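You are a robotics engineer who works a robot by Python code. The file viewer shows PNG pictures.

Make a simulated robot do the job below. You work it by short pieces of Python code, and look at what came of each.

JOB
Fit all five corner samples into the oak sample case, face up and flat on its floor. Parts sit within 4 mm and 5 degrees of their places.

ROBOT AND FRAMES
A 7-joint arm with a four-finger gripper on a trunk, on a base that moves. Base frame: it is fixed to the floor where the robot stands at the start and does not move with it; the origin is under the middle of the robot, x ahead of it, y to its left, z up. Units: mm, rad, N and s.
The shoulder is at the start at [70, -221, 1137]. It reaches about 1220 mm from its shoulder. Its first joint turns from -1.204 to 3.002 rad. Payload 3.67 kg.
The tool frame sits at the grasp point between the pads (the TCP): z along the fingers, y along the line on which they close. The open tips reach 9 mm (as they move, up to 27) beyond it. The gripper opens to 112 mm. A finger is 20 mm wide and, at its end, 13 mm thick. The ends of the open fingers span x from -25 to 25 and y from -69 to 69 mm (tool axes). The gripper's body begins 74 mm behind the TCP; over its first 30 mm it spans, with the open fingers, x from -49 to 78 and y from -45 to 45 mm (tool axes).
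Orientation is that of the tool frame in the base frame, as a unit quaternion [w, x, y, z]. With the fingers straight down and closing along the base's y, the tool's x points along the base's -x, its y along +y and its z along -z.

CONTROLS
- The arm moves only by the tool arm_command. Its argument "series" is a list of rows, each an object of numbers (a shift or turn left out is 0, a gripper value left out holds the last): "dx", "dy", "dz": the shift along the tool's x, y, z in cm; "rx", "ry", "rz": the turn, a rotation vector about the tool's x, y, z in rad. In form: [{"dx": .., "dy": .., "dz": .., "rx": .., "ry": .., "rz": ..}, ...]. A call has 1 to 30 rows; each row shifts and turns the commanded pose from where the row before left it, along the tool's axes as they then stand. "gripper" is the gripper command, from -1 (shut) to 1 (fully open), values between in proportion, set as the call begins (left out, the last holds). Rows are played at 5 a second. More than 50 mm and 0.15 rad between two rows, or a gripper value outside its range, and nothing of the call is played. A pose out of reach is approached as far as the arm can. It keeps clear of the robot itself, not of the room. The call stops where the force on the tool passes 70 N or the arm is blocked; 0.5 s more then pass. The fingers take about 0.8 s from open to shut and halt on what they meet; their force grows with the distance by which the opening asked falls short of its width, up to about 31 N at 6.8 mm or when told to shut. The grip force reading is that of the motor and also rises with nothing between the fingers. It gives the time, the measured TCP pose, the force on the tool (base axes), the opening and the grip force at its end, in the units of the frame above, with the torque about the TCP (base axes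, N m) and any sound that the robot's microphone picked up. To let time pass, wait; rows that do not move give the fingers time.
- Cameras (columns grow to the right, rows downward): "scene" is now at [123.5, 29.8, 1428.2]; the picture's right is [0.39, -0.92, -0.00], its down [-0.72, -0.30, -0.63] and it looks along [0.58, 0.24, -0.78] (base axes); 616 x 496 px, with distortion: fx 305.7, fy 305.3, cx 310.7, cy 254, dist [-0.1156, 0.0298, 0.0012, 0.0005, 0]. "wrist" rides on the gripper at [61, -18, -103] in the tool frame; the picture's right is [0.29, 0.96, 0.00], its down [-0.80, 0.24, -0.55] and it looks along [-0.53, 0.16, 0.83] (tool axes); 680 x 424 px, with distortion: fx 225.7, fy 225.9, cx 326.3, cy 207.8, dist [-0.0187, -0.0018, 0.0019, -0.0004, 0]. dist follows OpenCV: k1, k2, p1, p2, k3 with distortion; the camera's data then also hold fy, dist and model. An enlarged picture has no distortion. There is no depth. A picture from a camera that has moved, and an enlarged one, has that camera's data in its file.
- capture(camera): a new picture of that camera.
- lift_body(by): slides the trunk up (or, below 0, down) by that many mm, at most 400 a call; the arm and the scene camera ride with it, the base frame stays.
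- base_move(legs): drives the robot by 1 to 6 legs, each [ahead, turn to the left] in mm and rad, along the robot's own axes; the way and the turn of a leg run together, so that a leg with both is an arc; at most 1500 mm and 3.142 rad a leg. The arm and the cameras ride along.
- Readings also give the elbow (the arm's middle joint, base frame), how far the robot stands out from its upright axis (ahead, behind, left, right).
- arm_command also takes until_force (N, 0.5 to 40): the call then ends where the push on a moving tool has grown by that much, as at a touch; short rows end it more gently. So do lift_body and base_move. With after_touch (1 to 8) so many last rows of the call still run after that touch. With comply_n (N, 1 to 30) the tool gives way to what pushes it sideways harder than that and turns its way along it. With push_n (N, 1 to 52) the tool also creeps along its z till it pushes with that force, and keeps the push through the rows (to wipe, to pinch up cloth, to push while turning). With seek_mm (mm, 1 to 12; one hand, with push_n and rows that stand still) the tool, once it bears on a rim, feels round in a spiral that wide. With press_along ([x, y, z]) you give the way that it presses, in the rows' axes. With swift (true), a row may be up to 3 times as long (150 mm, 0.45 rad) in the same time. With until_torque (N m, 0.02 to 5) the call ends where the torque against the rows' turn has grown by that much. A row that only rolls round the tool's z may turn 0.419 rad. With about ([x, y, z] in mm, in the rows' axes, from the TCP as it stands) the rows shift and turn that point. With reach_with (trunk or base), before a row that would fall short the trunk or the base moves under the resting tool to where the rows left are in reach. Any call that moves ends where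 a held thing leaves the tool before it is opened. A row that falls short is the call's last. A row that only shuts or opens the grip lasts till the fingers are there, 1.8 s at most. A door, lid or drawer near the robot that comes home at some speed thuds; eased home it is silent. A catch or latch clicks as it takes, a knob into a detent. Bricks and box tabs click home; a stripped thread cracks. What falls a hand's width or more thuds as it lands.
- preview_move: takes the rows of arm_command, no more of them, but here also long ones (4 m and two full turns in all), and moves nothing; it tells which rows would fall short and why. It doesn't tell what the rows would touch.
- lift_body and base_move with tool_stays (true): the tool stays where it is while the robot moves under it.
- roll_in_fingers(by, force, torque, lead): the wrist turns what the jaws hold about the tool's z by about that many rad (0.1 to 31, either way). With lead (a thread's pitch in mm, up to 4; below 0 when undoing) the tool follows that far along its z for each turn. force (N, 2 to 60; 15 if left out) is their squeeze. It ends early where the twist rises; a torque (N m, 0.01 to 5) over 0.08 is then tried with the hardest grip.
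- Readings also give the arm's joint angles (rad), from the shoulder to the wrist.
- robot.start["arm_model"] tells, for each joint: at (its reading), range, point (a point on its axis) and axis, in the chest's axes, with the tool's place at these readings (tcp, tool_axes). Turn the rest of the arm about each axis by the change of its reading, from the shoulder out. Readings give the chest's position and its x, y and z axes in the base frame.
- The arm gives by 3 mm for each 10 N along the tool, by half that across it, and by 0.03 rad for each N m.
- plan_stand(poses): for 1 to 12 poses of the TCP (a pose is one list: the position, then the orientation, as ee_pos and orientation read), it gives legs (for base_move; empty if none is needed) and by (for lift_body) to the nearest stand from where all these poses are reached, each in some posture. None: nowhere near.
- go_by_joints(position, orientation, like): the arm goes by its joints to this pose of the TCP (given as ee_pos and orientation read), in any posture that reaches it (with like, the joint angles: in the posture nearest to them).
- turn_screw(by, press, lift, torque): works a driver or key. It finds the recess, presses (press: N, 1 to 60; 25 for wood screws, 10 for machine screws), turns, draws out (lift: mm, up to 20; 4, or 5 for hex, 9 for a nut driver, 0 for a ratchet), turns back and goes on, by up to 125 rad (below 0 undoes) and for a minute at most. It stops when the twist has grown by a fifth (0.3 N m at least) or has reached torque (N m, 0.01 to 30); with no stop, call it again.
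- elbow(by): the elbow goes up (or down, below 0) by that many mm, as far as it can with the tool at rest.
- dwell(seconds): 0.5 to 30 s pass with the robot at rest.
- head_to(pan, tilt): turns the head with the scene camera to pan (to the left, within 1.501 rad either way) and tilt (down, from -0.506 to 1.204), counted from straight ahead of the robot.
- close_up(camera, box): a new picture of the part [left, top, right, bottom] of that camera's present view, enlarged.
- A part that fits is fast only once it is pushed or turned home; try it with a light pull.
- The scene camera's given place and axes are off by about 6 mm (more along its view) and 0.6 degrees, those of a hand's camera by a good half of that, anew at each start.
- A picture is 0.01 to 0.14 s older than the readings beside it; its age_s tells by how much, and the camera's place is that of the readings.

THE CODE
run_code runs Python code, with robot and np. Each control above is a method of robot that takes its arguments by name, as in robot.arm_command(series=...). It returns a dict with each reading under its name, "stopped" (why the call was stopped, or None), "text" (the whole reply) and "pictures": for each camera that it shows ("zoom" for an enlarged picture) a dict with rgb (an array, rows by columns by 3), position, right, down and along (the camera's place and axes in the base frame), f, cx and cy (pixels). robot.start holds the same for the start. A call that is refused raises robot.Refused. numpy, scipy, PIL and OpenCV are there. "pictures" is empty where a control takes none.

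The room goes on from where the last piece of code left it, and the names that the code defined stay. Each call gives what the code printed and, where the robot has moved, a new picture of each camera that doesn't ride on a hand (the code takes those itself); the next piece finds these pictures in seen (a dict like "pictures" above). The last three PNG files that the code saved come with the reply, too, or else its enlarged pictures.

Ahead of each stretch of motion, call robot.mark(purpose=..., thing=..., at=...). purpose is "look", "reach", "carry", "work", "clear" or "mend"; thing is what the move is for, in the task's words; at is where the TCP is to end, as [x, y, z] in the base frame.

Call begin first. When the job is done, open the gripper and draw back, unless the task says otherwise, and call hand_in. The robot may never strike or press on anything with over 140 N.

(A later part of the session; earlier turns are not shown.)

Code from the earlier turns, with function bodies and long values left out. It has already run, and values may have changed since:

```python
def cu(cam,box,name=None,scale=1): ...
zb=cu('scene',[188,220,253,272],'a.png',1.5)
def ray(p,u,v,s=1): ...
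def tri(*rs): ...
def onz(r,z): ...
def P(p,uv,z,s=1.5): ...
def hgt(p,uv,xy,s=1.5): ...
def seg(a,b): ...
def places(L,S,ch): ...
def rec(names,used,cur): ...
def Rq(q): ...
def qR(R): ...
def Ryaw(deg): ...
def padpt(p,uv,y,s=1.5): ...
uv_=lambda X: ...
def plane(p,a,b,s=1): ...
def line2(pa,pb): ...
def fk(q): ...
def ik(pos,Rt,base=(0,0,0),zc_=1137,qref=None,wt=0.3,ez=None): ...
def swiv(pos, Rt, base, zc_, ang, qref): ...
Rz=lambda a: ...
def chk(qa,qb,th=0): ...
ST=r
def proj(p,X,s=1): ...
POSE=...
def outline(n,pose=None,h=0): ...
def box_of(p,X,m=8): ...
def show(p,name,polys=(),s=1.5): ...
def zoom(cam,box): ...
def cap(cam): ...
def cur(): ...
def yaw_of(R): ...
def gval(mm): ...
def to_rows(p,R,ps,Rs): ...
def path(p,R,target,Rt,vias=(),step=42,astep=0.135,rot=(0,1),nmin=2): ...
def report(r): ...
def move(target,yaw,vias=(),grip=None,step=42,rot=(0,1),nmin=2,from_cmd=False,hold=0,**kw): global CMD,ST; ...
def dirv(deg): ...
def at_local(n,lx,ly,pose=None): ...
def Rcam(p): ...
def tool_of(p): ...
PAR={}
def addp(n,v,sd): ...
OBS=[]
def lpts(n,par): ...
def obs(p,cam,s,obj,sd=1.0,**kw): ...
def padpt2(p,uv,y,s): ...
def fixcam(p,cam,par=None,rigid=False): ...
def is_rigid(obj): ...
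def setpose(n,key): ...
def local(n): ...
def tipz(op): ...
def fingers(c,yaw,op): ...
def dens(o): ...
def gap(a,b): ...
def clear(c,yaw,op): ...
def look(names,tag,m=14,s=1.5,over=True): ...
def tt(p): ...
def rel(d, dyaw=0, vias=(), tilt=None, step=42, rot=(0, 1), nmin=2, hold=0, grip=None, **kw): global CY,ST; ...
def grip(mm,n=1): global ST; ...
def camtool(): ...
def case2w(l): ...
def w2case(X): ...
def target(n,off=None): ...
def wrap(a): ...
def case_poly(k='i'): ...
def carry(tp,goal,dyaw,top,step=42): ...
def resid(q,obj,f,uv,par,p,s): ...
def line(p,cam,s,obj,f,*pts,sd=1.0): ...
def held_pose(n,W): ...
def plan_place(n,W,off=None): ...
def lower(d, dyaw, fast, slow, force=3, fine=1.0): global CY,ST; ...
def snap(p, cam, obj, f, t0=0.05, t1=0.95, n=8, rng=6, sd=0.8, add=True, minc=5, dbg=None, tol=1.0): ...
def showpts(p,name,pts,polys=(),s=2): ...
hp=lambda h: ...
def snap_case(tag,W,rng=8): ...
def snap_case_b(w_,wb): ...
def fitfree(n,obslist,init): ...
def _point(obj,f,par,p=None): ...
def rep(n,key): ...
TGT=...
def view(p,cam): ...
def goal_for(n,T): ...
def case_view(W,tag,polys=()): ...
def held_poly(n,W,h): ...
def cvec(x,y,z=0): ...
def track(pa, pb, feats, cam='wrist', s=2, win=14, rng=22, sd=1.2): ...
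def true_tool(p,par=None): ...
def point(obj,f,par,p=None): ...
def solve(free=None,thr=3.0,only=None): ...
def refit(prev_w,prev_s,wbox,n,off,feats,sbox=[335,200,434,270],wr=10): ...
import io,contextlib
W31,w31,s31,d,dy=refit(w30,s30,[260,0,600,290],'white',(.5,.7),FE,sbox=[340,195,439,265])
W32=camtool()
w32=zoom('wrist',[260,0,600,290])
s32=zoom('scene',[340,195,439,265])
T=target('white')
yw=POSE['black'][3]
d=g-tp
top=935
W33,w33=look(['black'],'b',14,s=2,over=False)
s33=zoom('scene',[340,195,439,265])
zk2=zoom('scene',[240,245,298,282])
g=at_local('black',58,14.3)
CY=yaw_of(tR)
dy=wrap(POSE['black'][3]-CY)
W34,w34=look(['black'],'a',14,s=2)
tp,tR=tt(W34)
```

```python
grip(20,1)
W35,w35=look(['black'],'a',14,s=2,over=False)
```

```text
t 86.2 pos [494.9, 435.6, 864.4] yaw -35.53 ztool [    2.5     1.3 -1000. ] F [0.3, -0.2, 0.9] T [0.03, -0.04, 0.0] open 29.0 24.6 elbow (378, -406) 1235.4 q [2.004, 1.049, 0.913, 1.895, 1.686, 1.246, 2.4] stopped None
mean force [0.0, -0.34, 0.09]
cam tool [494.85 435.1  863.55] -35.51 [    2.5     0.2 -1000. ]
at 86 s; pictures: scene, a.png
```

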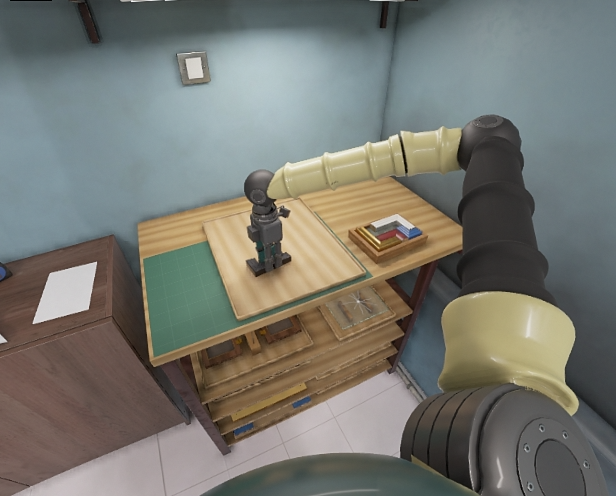

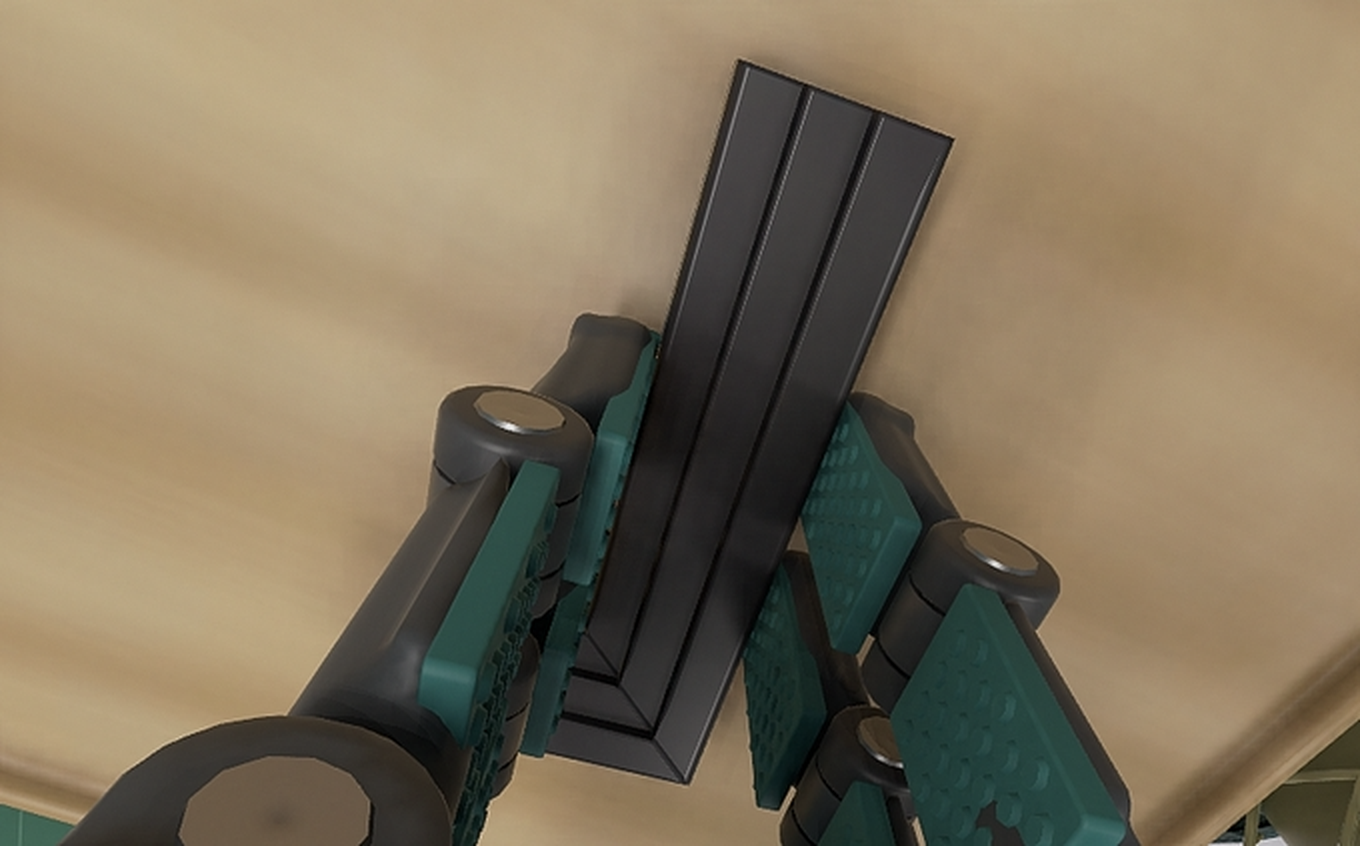

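```python
addp('blackH',[-57.5,-14.3,-37.9,0,0,0],[3,1,.7,1,.5,.5])
obs(w35,'wrist',2,'blackH',1.2,_1t=(955,139),_2t=(738,59),_0t=(689,785),_3t=(585,633))
solve(free=['blackH'])
TGT['black']=((1,2),0.2,(.25,-.3))
T=target('black'); goal,yw=goal_for('black',T); print(goal,yw,w2case(outline('black',T)).T)
robot.mark(purpose='carry',thing='black corner sample',at=list(goal+[0,0,10]))
tp,tR=true_tool(W34); CY=yaw_of(tR)
carry(tp,goal+[0,0,27],wrap(yw-CY),945)
W36=camtool()
w36=zoom('wrist',[235,0,555,280]); show(w36,'a.png',s=2)
s36=zoom('scene',[340,195,439,265]); show(s36,'b.png',s=2); s36['link']=W36
```

```text
rms 0.62
blackH [-57.27 -14.44 -37.67   0.08   0.17  -0.27] +- [0.19 0.31 0.38 0.17 0.47 0.4 ]
[751.82 147.89 879.97] -40.68705663962469 [[-58.98  59.62  59.52 -30.52 -30.62 -59.19]
 [  0.37   0.78  29.35  29.03  59.05  58.95]
 [  0.     0.     0.     0.     0.     0.  ]]
13 rows; d [ 257.2 -286.1   42.6] -5.22
t 90.0 pos [748.6, 154.7, 910.0] yaw -40.24 ztool [    2.6     1.2 -1000. ] F [-1.1, -0.2, -1.1] T [0.01, 0.06, 0.03] open 29.0 24.9 elbow (170, -540) 1135.9 q [2.248, 1.571, 0.909, 1.707, 1.552, 1.587, 1.862] stopped None
cam tool [748.62 155.68 911.62] -40.24 [    4.      2.1 -1000. ]
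at 90 s; pictures: scene, a.png, b.png
```

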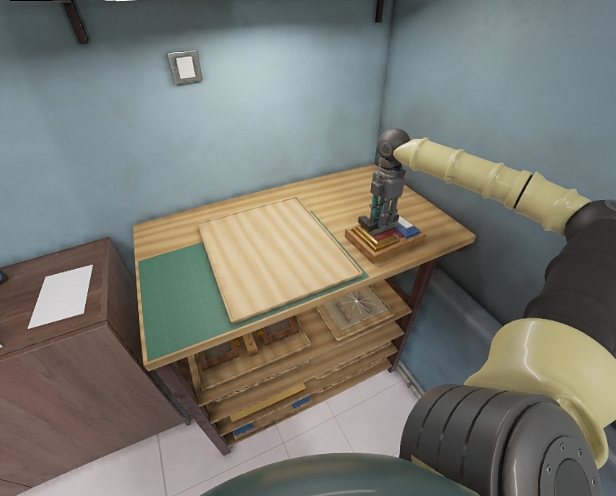

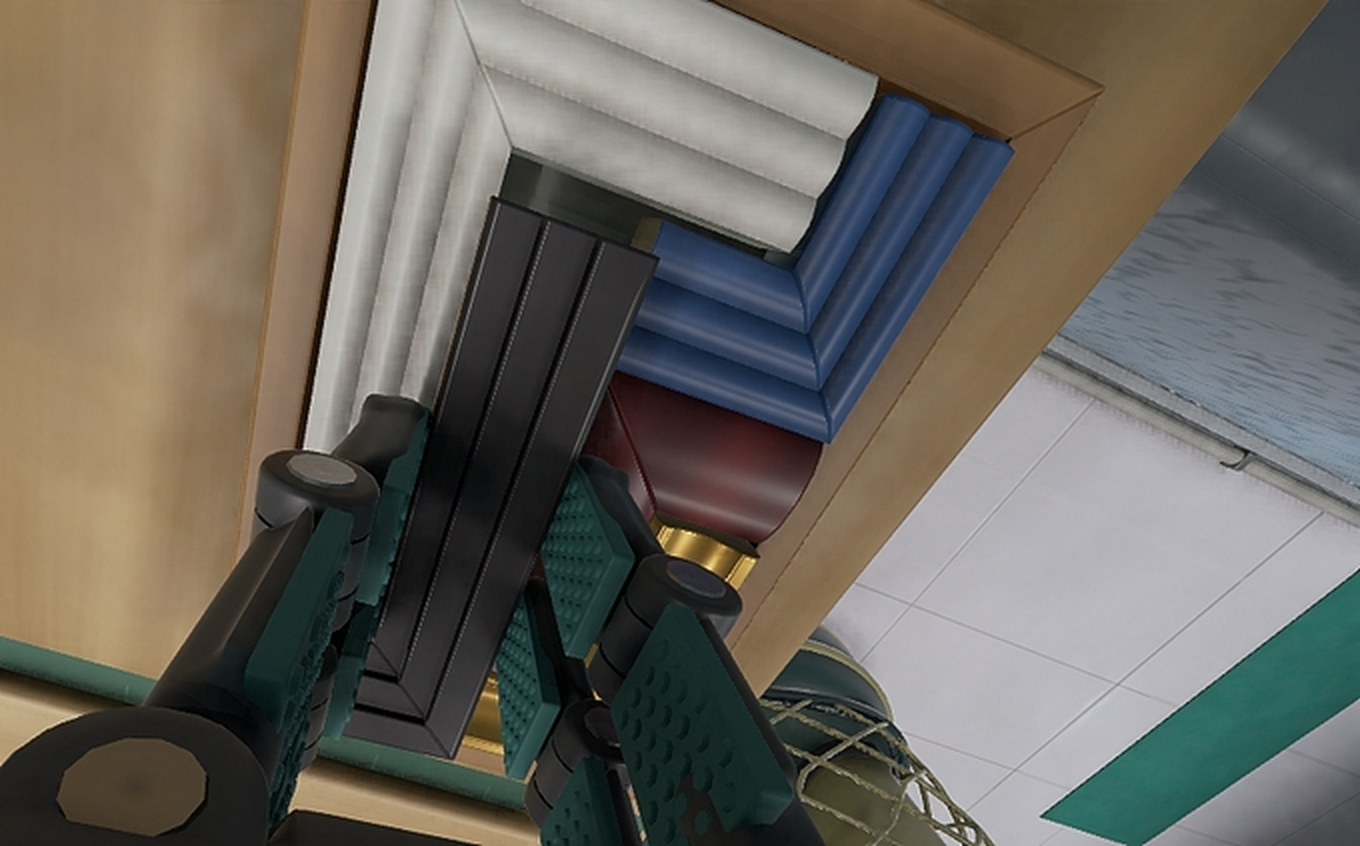

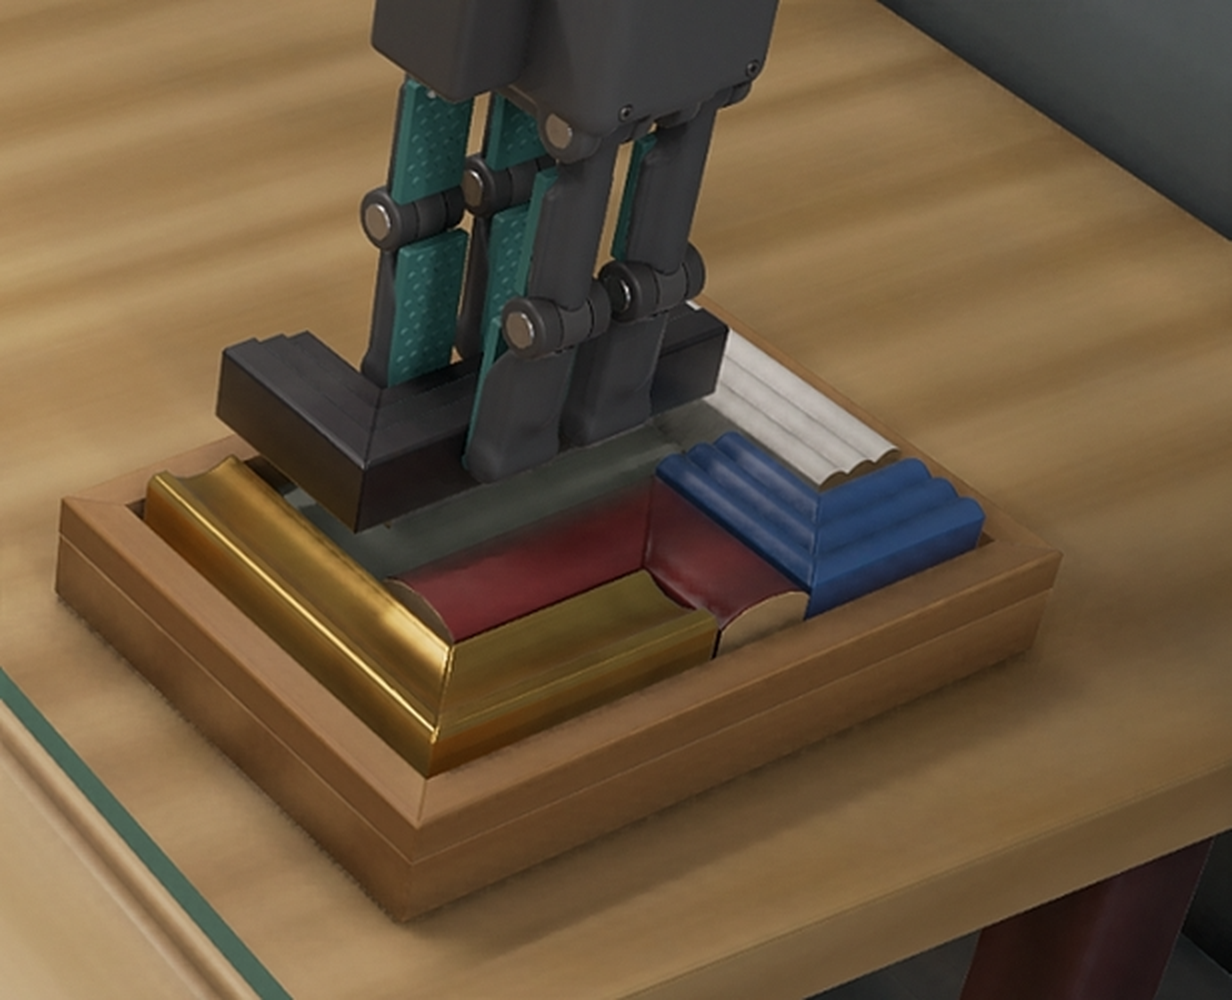

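```python
OBS[:]=[o for o in OBS if not (o[3]=='blackH')]
addp('blackH',[-57.3,-14.4,-37.7,0,0,0],[1,.5,.8,.5,1.5,1.5])
obs(w36,'wrist',2,'blackH',1.2,_1t=(659,259),_2t=(493,196),_0t=(455,760))
obs(w36,'wrist',2,'whiteC',1.2,_3t=(512,148),_4t=(790,252),_5t=(879,76))
obs(w36,'wrist',2,'blueC',1.2,_1t=(1015,148),_0t=(830,444),_3t=(795,269),_4t=(662,219))
obs(w36,'wrist',2,'case',1.4,_1o=(1104,90)); line(w36,'wrist',2,'case','2o_3o',(303,0),(262,300),sd=1.5)
obs(s36,'scene',2,'blackH',1.2,_0b=(355,533),_5b=(216,413),_1b=(716,392),_0t=(363,471),_5t=(221,352),_1t=(729,327))
obs(s36,'scene',2,'case',1.3,_0o=(416,826),_1o=(1064,553),_3o=(62,499),_0i=(426,779),_3i=(127,506),_0b=(403,920),_3b=(55,591),_1b=(1033,647))
obs(s36,'scene',2,'goldC',1.3,_0t=(433,745),_5t=(719,626),_1t=(147,487)); obs(s36,'scene',2,'whiteC',1.3,_5t=(901,453))
solve(only=['blackH','case','cdim','wc'])
for n in('blue','red','gold','white'): rep(n,n+'C')
d,dy=plan_place('black',W36)
print(PAR[view(W36,'wrist')],PAR[view(s36,'scene')])
show(fixcam(w36,'wrist'),'a.png',[(case_poly('o'),'red'),(held_poly('black',W36,19.6),'yellow')]+[(outline(n,h=PAR['h_'+n][0]),'lime') for n in('blue','red','gold','white')],2)
```

```text
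rms 0.75
  off scene red0 3t [538. 390.] [ 3.81 -3.16]
  off scene blueC 1t [919. 589.] [ 2.15 -7.36]
  off scene case 0b [421. 866.] [-5.96  0.01]
  off wrist goldH 2b [523.52 245.88] [-3.31 -5.75]
  off scene blueC 5t [690. 486.] [-0.6  -7.21]
wc [28.58 30.01] +- [0.04 0.02]
case [743.41 135.49 842.32 -40.82] +- [0.2  0.19 0.37 0.05]
cdim [180.13 120.53  14.08  10.56  21.09   2.06   8.67] +- [0.22 0.19 0.08 0.11 0.14 0.09 0.13]
blackH [-57.16 -14.32 -37.67  -0.02   0.21  -0.26] +- [0.22 0.29 0.49 0.16 0.49 0.26]
blue case frame
 [[ 30.24  88.83  88.76  58.75  58.67  30.09]
 [-59.74 -59.59 -31.02 -31.09  -1.08  -1.15]] 
 off nominal [-0.54 -0.38  0.  ] ang 0.14
red case frame
 [[ 30.04 -58.56 -58.49   1.54   1.62  30.2 ]
 [ -0.77  -1.01 -29.59 -29.43 -59.44 -59.37]] 
 off nominal [ 0.83 -0.17  0.  ] ang 0.15
gold case frame
 [[-89.34 -89.23 -60.65 -60.73  -0.71  -0.73]
 [-59.98  58.63  58.61 -31.43 -31.49 -60.07]] 
 off nominal [-0.   -0.73  0.  ] ang -0.05
white case frame
 [[ 89.44 -29.17 -28.91  61.13  61.69  90.26]
 [ 60.02  58.91  30.34  31.18 -28.85 -28.58]] 
 off nominal [0.52 0.27 0.  ] ang 0.53
true tool [748.08 155.24 911.16] -40.27 [    3.5     2.  -1000. ]
outline now (case frame)
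 [[-66.34  52.27  52.   -38.03 -38.31 -66.89]
 [  3.27   4.36  32.94  32.11  62.12  61.86]
 [ 31.04  31.74  31.96  31.43  31.66  31.49]] 
 target
 [[-58.99  59.63  59.53 -30.51 -30.62 -59.19]
 [  0.36   0.78  29.35  29.04  59.05  58.95]
 [  0.     0.     0.     0.     0.     0.  ]]
need d [  3.52  -7.31 -31.55] in case axes [  7.44  -3.24 -31.55] dyaw -0.33 tilt [-0.54 -0.11 57.3 ]
[ 0.62 -0.03  0.56 -0.02 -0.    0.03] [ 0.36  0.17  0.12 -0.01  0.    0.01]
at 90 s; pictures: a.png
```

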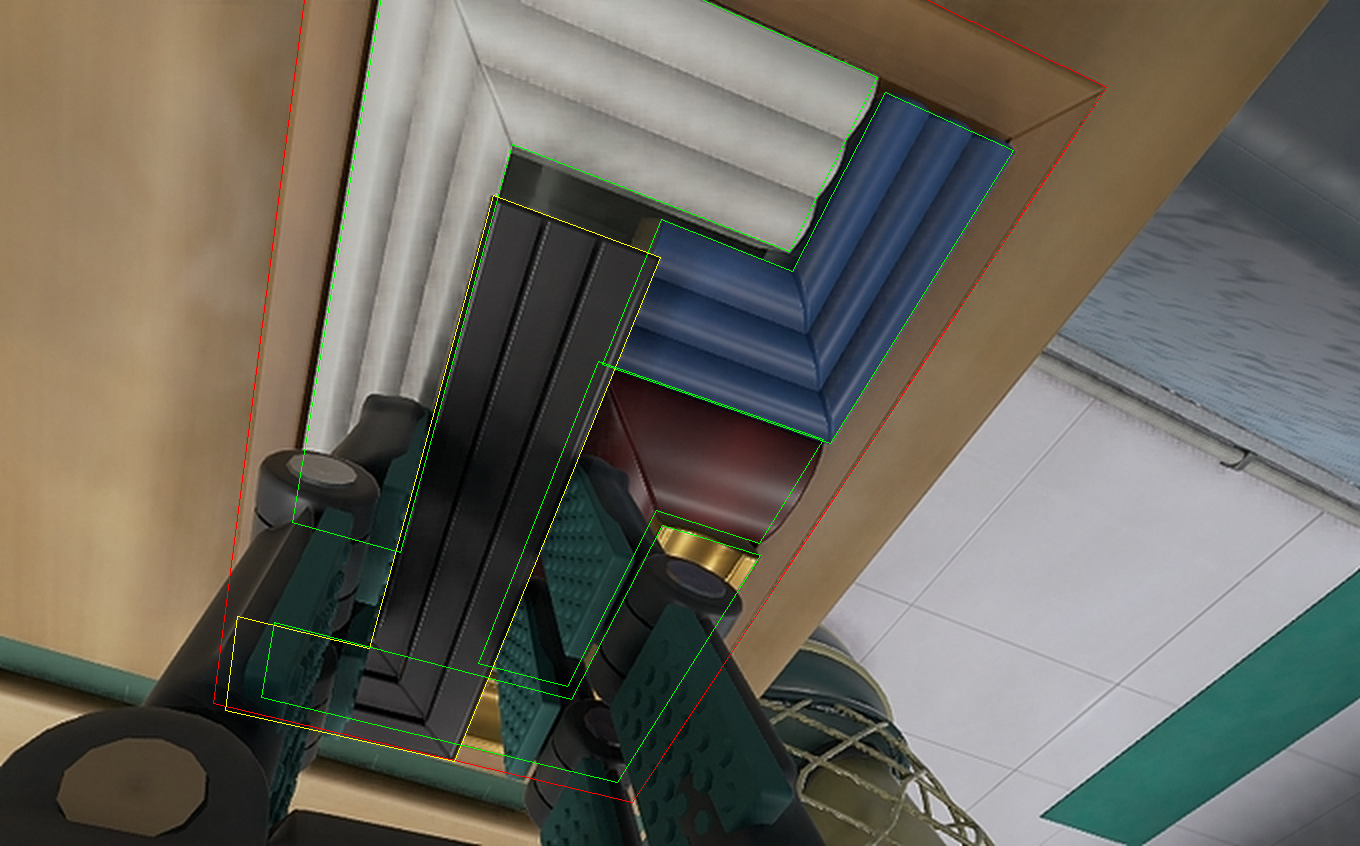

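```python
TGT['black']=((1,2),0.25,(.2,-.35))
d,dy=plan_place('black',W36)
rel([d[0],d[1],-7.5],dy,vias=[[d[0],d[1],-1]],step=6,hold=1)
FE={'blueC':'blueC','case':'case','blackH':'blackH','whiteC':'whiteC','redC':'redC','goldC':'goldC'}
W37,w37,s37,d,dy=refit(w36,s36,[235,0,565,285],'black',None,FE,sbox=[340,195,439,265])
```

```text
true tool [748.08 155.24 911.16] -40.27 [    3.5     2.  -1000. ]
outline now (case frame)
 [[-66.34  52.27  52.   -38.03 -38.31 -66.89]
 [  3.27   4.36  32.94  32.11  62.12  61.86]
 [ 31.04  31.74  31.96  31.43  31.66  31.49]] 
 target
 [[-59.03  59.59  59.47 -30.57 -30.7  -59.28]
 [  0.3    0.82  29.39  29.    59.01  58.89]
 [  0.     0.     0.     0.     0.     0.  ]]
need d [  3.47  -7.29 -31.55] in case axes [  7.39  -3.25 -31.55] dyaw -0.28 tilt [-0.54 -0.11 57.3 ]
5 rows; d [ 3.5 -7.3 -7.5] -0.28
t 91.8 pos [753.2, 145.5, 901.3] yaw -40.86 ztool [   -1.7     7.  -1000. ] F [-1.0, 1.2, 1.1] T [0.13, 0.02, 0.01] open 29.0 25.0 elbow (167, -542) 1130.5 q [2.239, 1.59, 0.901, 1.684, 1.55, 1.566, 1.833] stopped None
cam tool [753.28 145.53 901.72] -40.77 [   -0.6     7.1 -1000. ]
tracked 7 17
rms 0.78
blackH [-57.07 -14.37 -37.7   -0.04   0.14  -0.4 ] +- [0.15 0.23 0.29 0.14 0.36 0.2 ]
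true tool [753.34 146.09 901.18] -40.74 [   -0.5     7.2 -1000. ]
outline now (case frame)
 [[-56.65  61.97  61.95 -28.09 -28.11 -56.69]
 [  0.27   0.34  28.92  28.86  58.87  58.86]
 [ 21.37  21.6   21.82  21.64  21.87  21.82]] 
 target
 [[-59.03  59.59  59.47 -30.57 -30.7  -59.28]
 [  0.3    0.82  29.39  29.    59.01  58.89]
 [  0.     0.     0.     0.     0.     0.  ]]
need d [ -1.68   1.78 -21.69] in case axes [ -2.43   0.25 -21.69] dyaw 0.21 tilt [-0.37 -0.26 57.3 ]
at 92 s; pictures: scene, a.png, b.png
```

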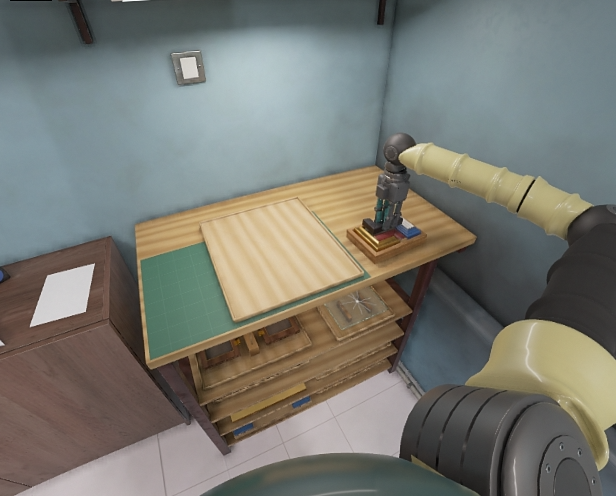

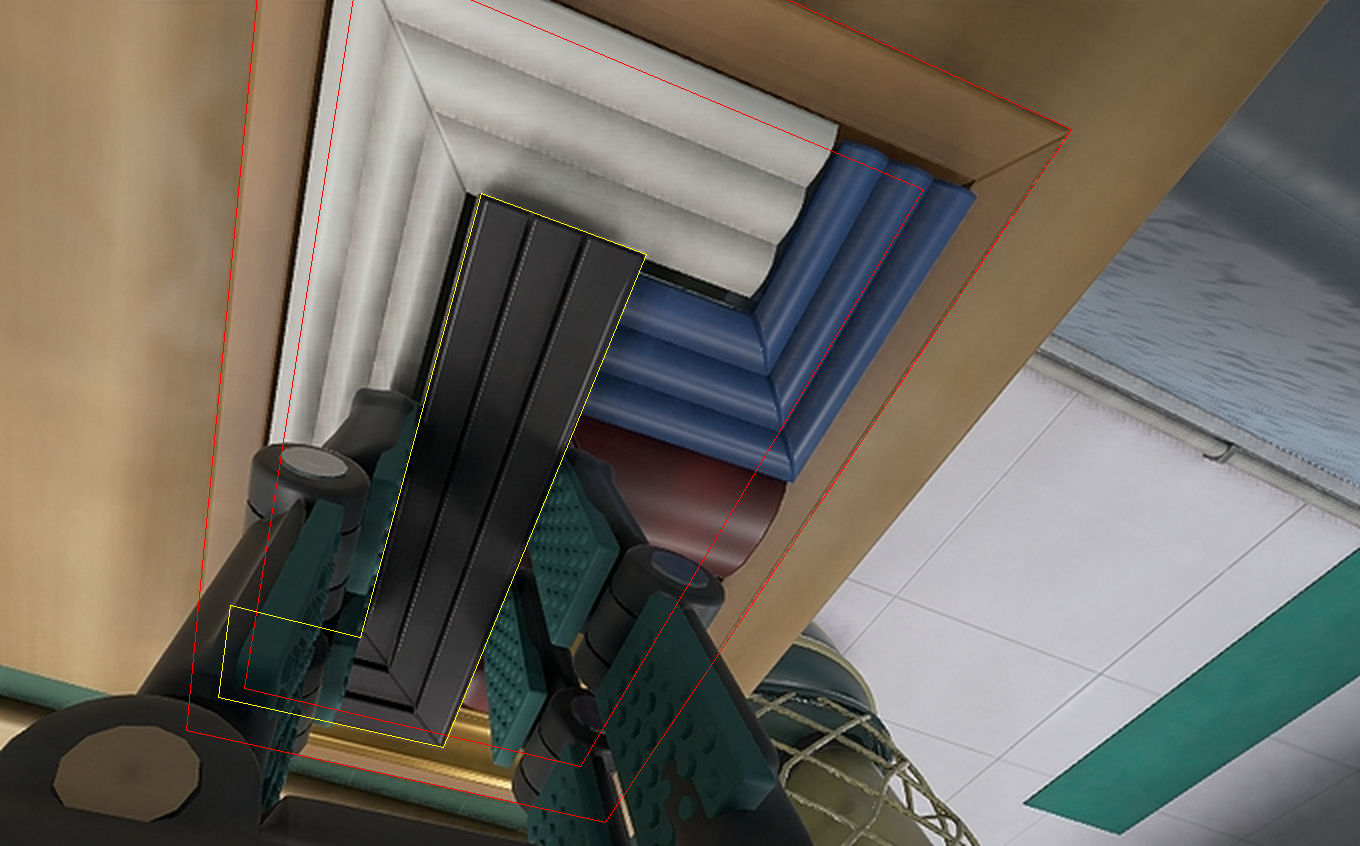

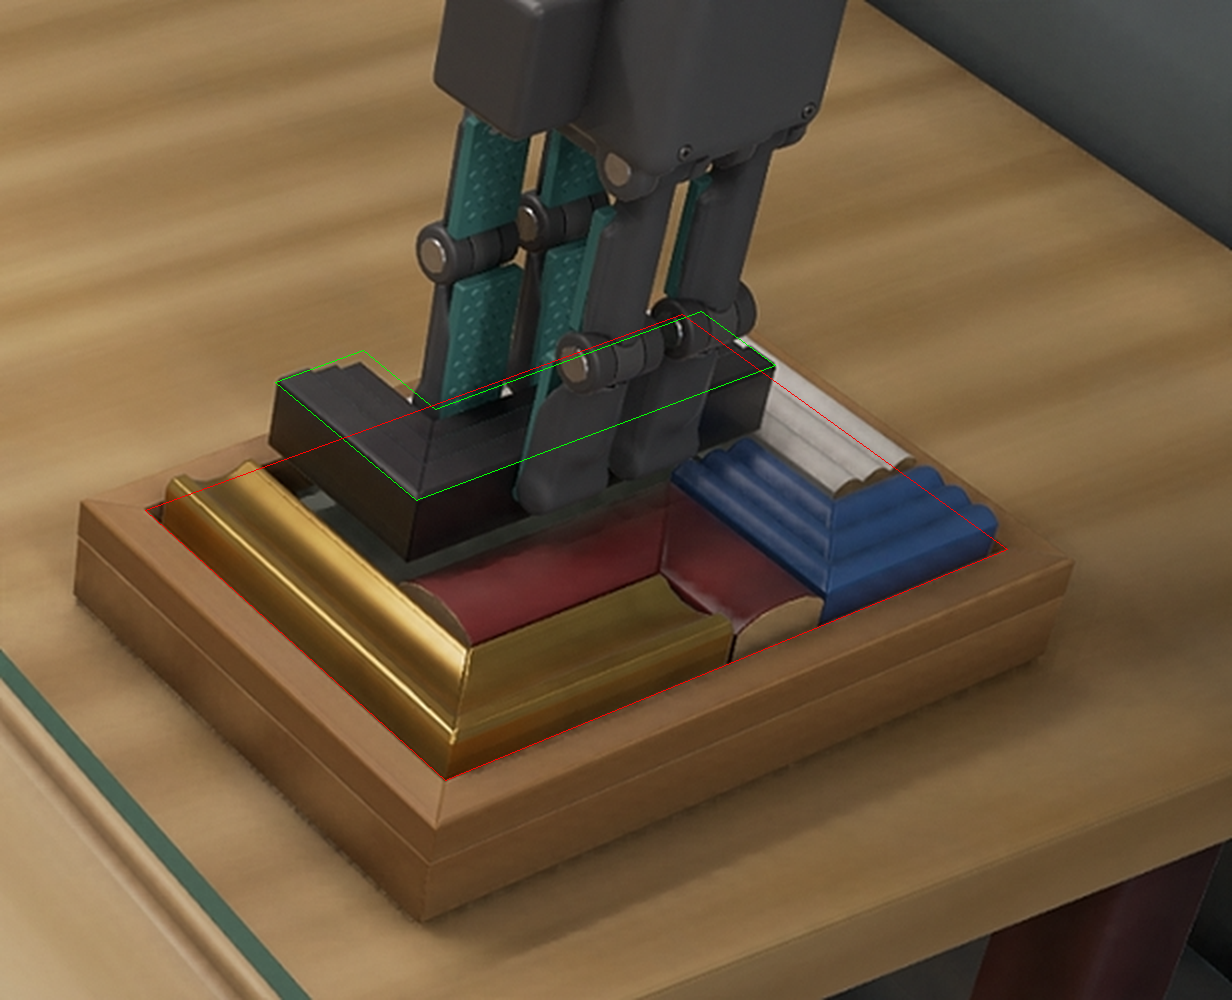

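```python
rel(cvec(-1.9,0.25,0.8),0.15,hold=1)
W38,w38,s38,d,dy=refit(w37,s37,[235,0,565,285],'black',None,FE,sbox=[340,195,439,265])
```

```text
3 rows; d [-1.3  1.4  0.8] 0.15
t 92.4 pos [752.9, 145.3, 901.2] yaw -40.75 ztool [   -0.5     4.4 -1000. ] F [-1.2, 1.3, 2.4] T [0.14, 0.05, 0.02] open 29.0 24.7 elbow (167, -542) 1130.5 q [2.236, 1.59, 0.897, 1.672, 1.553, 1.559, 1.82] stopped None
cam tool [752.92 145.38 901.62] -40.74 [   -1.1     5.9 -1000. ]
tracked 7 17
rms 0.74
blackH [-57.01 -14.37 -37.78  -0.07   0.11  -0.54] +- [0.15 0.21 0.25 0.13 0.3  0.18]
true tool [752.64 145.62 901.26] -40.73 [   -1.      5.5 -1000. ]
outline now (case frame)
 [[-56.78  61.84  61.83 -28.21 -28.22 -56.8 ]
 [ -0.62  -0.58  28.    27.96  57.98  57.97]
 [ 21.36  21.96  22.12  21.66  21.82  21.68]] 
 target
 [[-59.03  59.59  59.47 -30.57 -30.7  -59.28]
 [  0.3    0.82  29.39  29.    59.01  58.89]
 [  0.     0.     0.     0.     0.     0.  ]]
need d [ -0.99   2.38 -21.77] in case axes [ -2.31   1.15 -21.77] dyaw 0.23 tilt [-0.42 -0.04 57.3 ]
at 92 s; pictures: scene, a.png, b.png
```

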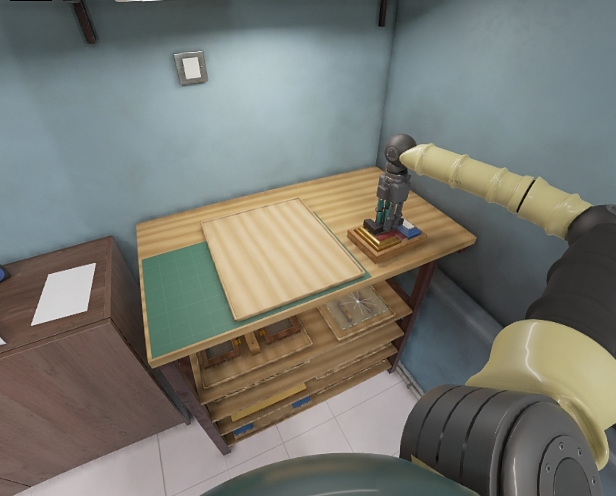

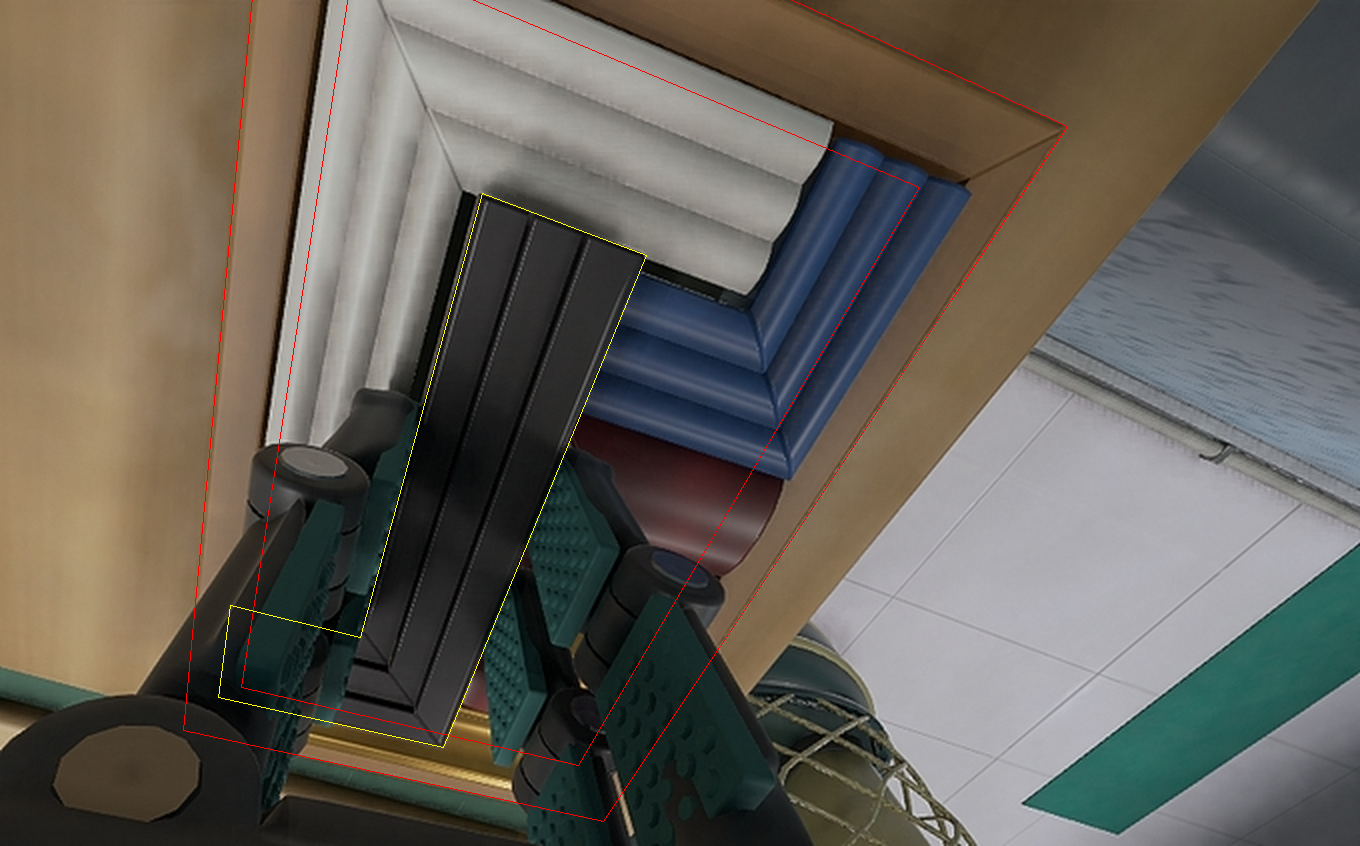

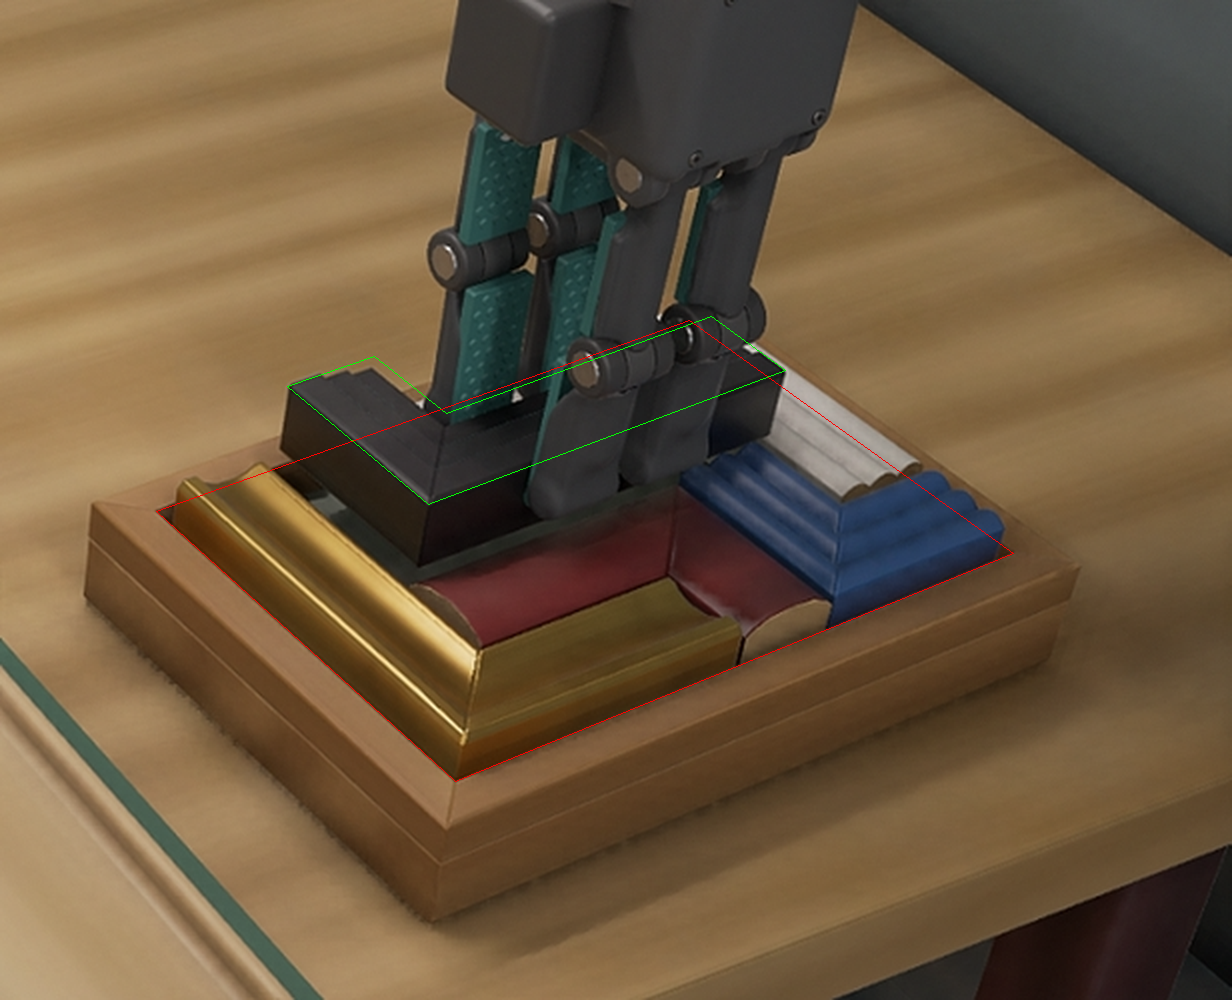

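```python
print(ST['chest position'])
rel(cvec(-3.2,2.0,3.0),0.15,vias=[[0,0,3.0]],hold=4)
print(ST['chest position'])
W39,w39,s39,d,dy=refit(w38,s38,[235,0,565,285],'black',None,FE,sbox=[340,195,439,265])
```

```text
[-178.0, 31.9, 1135.6]
6 rows; d [-1.1  3.6  3. ] 0.15
t 94.4 pos [752.6, 147.0, 904.2] yaw -40.35 ztool [    0.7     1.9 -1000. ] F [-0.1, 0.3, -0.5] T [0.02, -0.02, 0.0] open 29.0 24.9 elbow (169, -542) 1130.9 q [2.244, 1.581, 0.904, 1.696, 1.548, 1.58, 1.845] stopped None
mean force [-0.08, 0.03, -0.26]
[-167.3, 26.4, 1137.2]
cam tool [753.27 149.89 904.82] -40.35 [    0.1     1.1 -1000. ]
tracked 7 17
rms 0.72
blackH [-56.98 -14.38 -37.8   -0.09   0.1   -0.54] +- [0.14 0.19 0.23 0.12 0.26 0.16]
true tool [751.95 148.83 904.44] -40.34 [   -0.4     0.4 -1000. ]
outline now (case frame)
 [[-59.12  59.49  59.29 -30.74 -30.95 -59.52]
 [  0.82   1.63  30.21  29.59  59.61  59.41]
 [ 24.35  25.41  25.46  24.66  24.71  24.46]] 
 target
 [[-59.03  59.59  59.47 -30.57 -30.7  -59.28]
 [  0.3    0.82  29.39  29.    59.01  58.89]
 [  0.     0.     0.     0.     0.     0.  ]]
need d [ -0.33  -0.59 -24.84] in case axes [  0.14  -0.66 -24.84] dyaw -0.14 tilt [-0.46  0.25 57.3 ]
at 94 s; pictures: scene, a.png, b.png
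```

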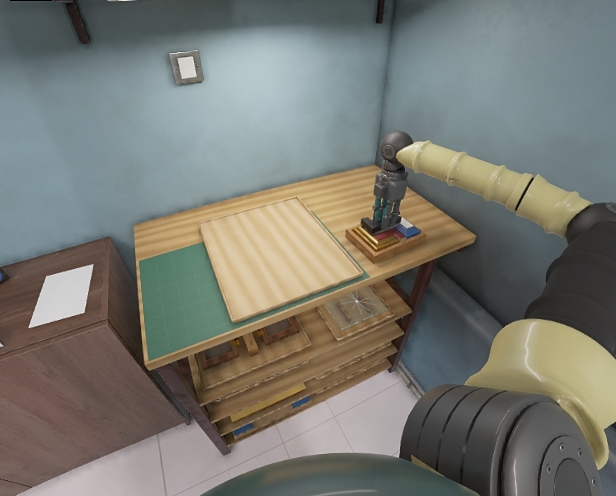

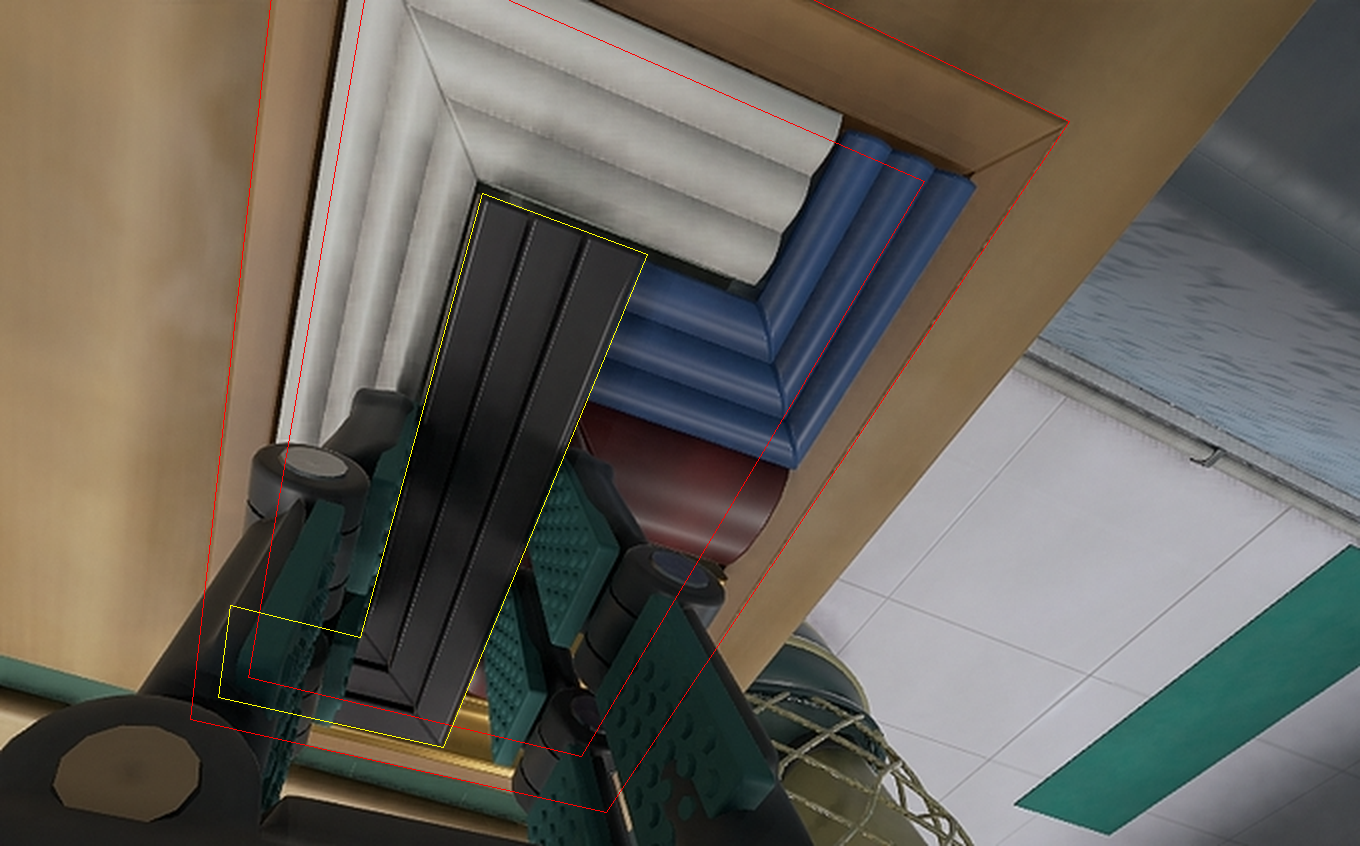

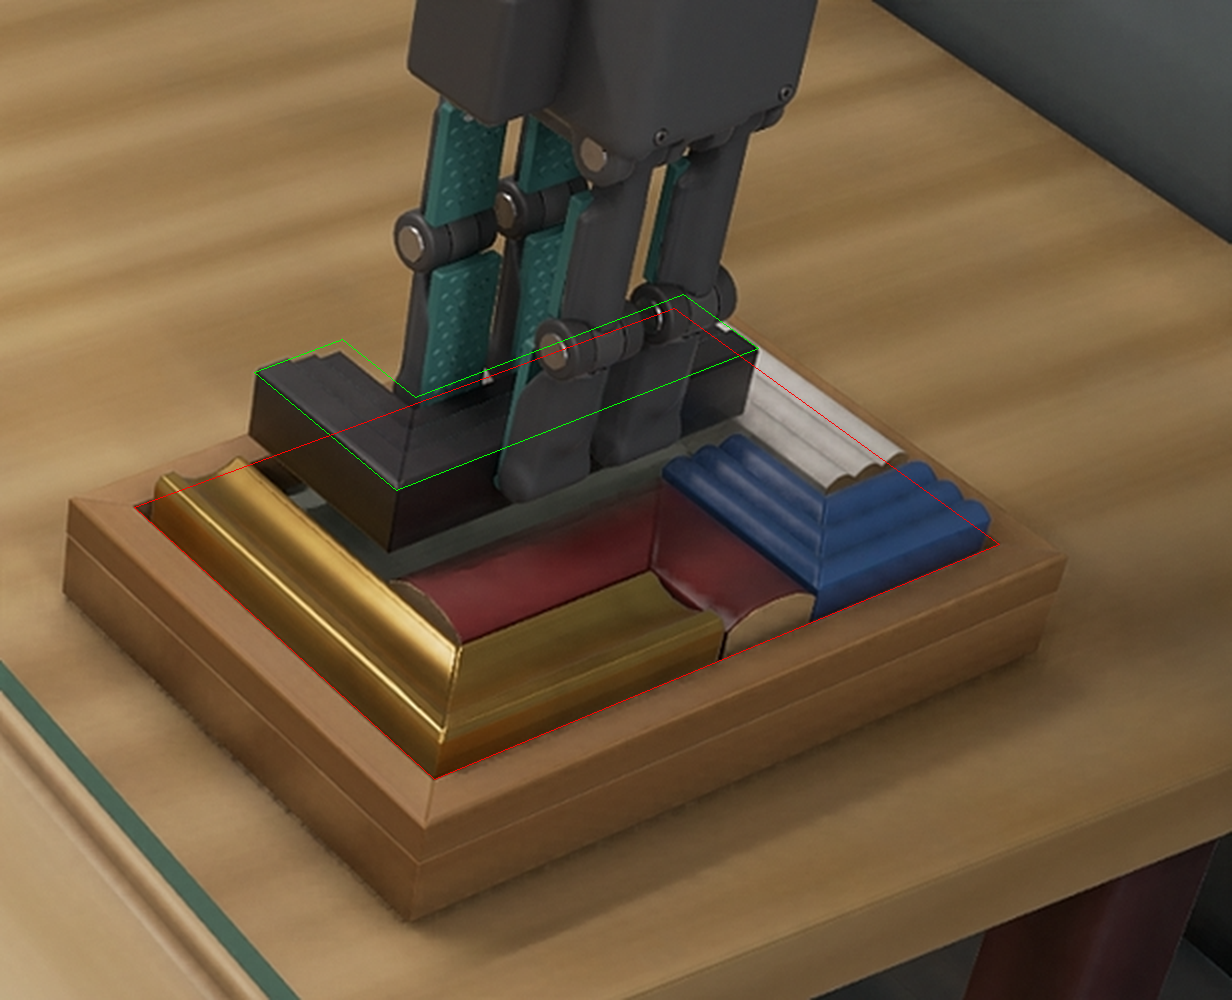

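```python
lower(cvec(0.1,-0.5),-0.1,2,14,force=3,fine=1.4)
print(ST['chest position'])
W40,w40,s40,d,dy=refit(w39,s39,[235,0,575,290],'black',None,FE,sbox=[340,195,439,265])
```

```text
t 97.1 pos [753.2, 147.0, 891.4] yaw -40.35 ztool [    0.    -0. -1000.] F [-0.1, 0.6, 0.8] T [0.02, 0.03, -0.02] open 29.0 24.7 elbow (168, -541) 1131.5 q [2.232, 1.583, 0.888, 1.686, 1.55, 1.55, 1.833] stopped stopped in row 11: the force on the tool changed by as much as was asked; the commanded pose now lies on the row's line, as far along as the tool got
['time: 97.1', 'ee_pos: [753.2, 147.0, 891.4]']
[-171.4, 28.3, 1137.9]
cam tool [753.02 147.33 890.98] -40.38 [    0.5     0.2 -1000. ]
tracked 7 15
rms 1.02
  off wrist blueC 1t [997.13 179.74] [0.2  5.43]
  off scene blackH 5b [255.93 462.29] [-2.24 10.89]
blackH [-56.97 -14.37 -37.82  -0.09   0.14  -0.55] +- [0.14 0.19 0.22 0.12 0.25 0.15]
true tool [752.17 148.27 892.12] -40.41 [   -0.1     0.3 -1000. ]
outline now (case frame)
 [[-58.59  60.02  59.86 -30.18 -30.34 -58.92]
 [  0.62   1.28  29.86  29.36  59.37  59.21]
 [ 11.99  13.11  13.19  12.34  12.42  12.15]] 
 target
 [[-59.03  59.59  59.47 -30.57 -30.7  -59.28]
 [  0.3    0.82  29.39  29.    59.01  58.89]
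 [  0.     0.     0.     0.     0.     0.  ]]
need d [ -0.57  -0.03 -12.53] in case axes [ -0.41  -0.39 -12.53] dyaw -0.07 tilt [-0.51  0.23 57.3 ]
at 97 s; pictures: scene, a.png, b.png
```

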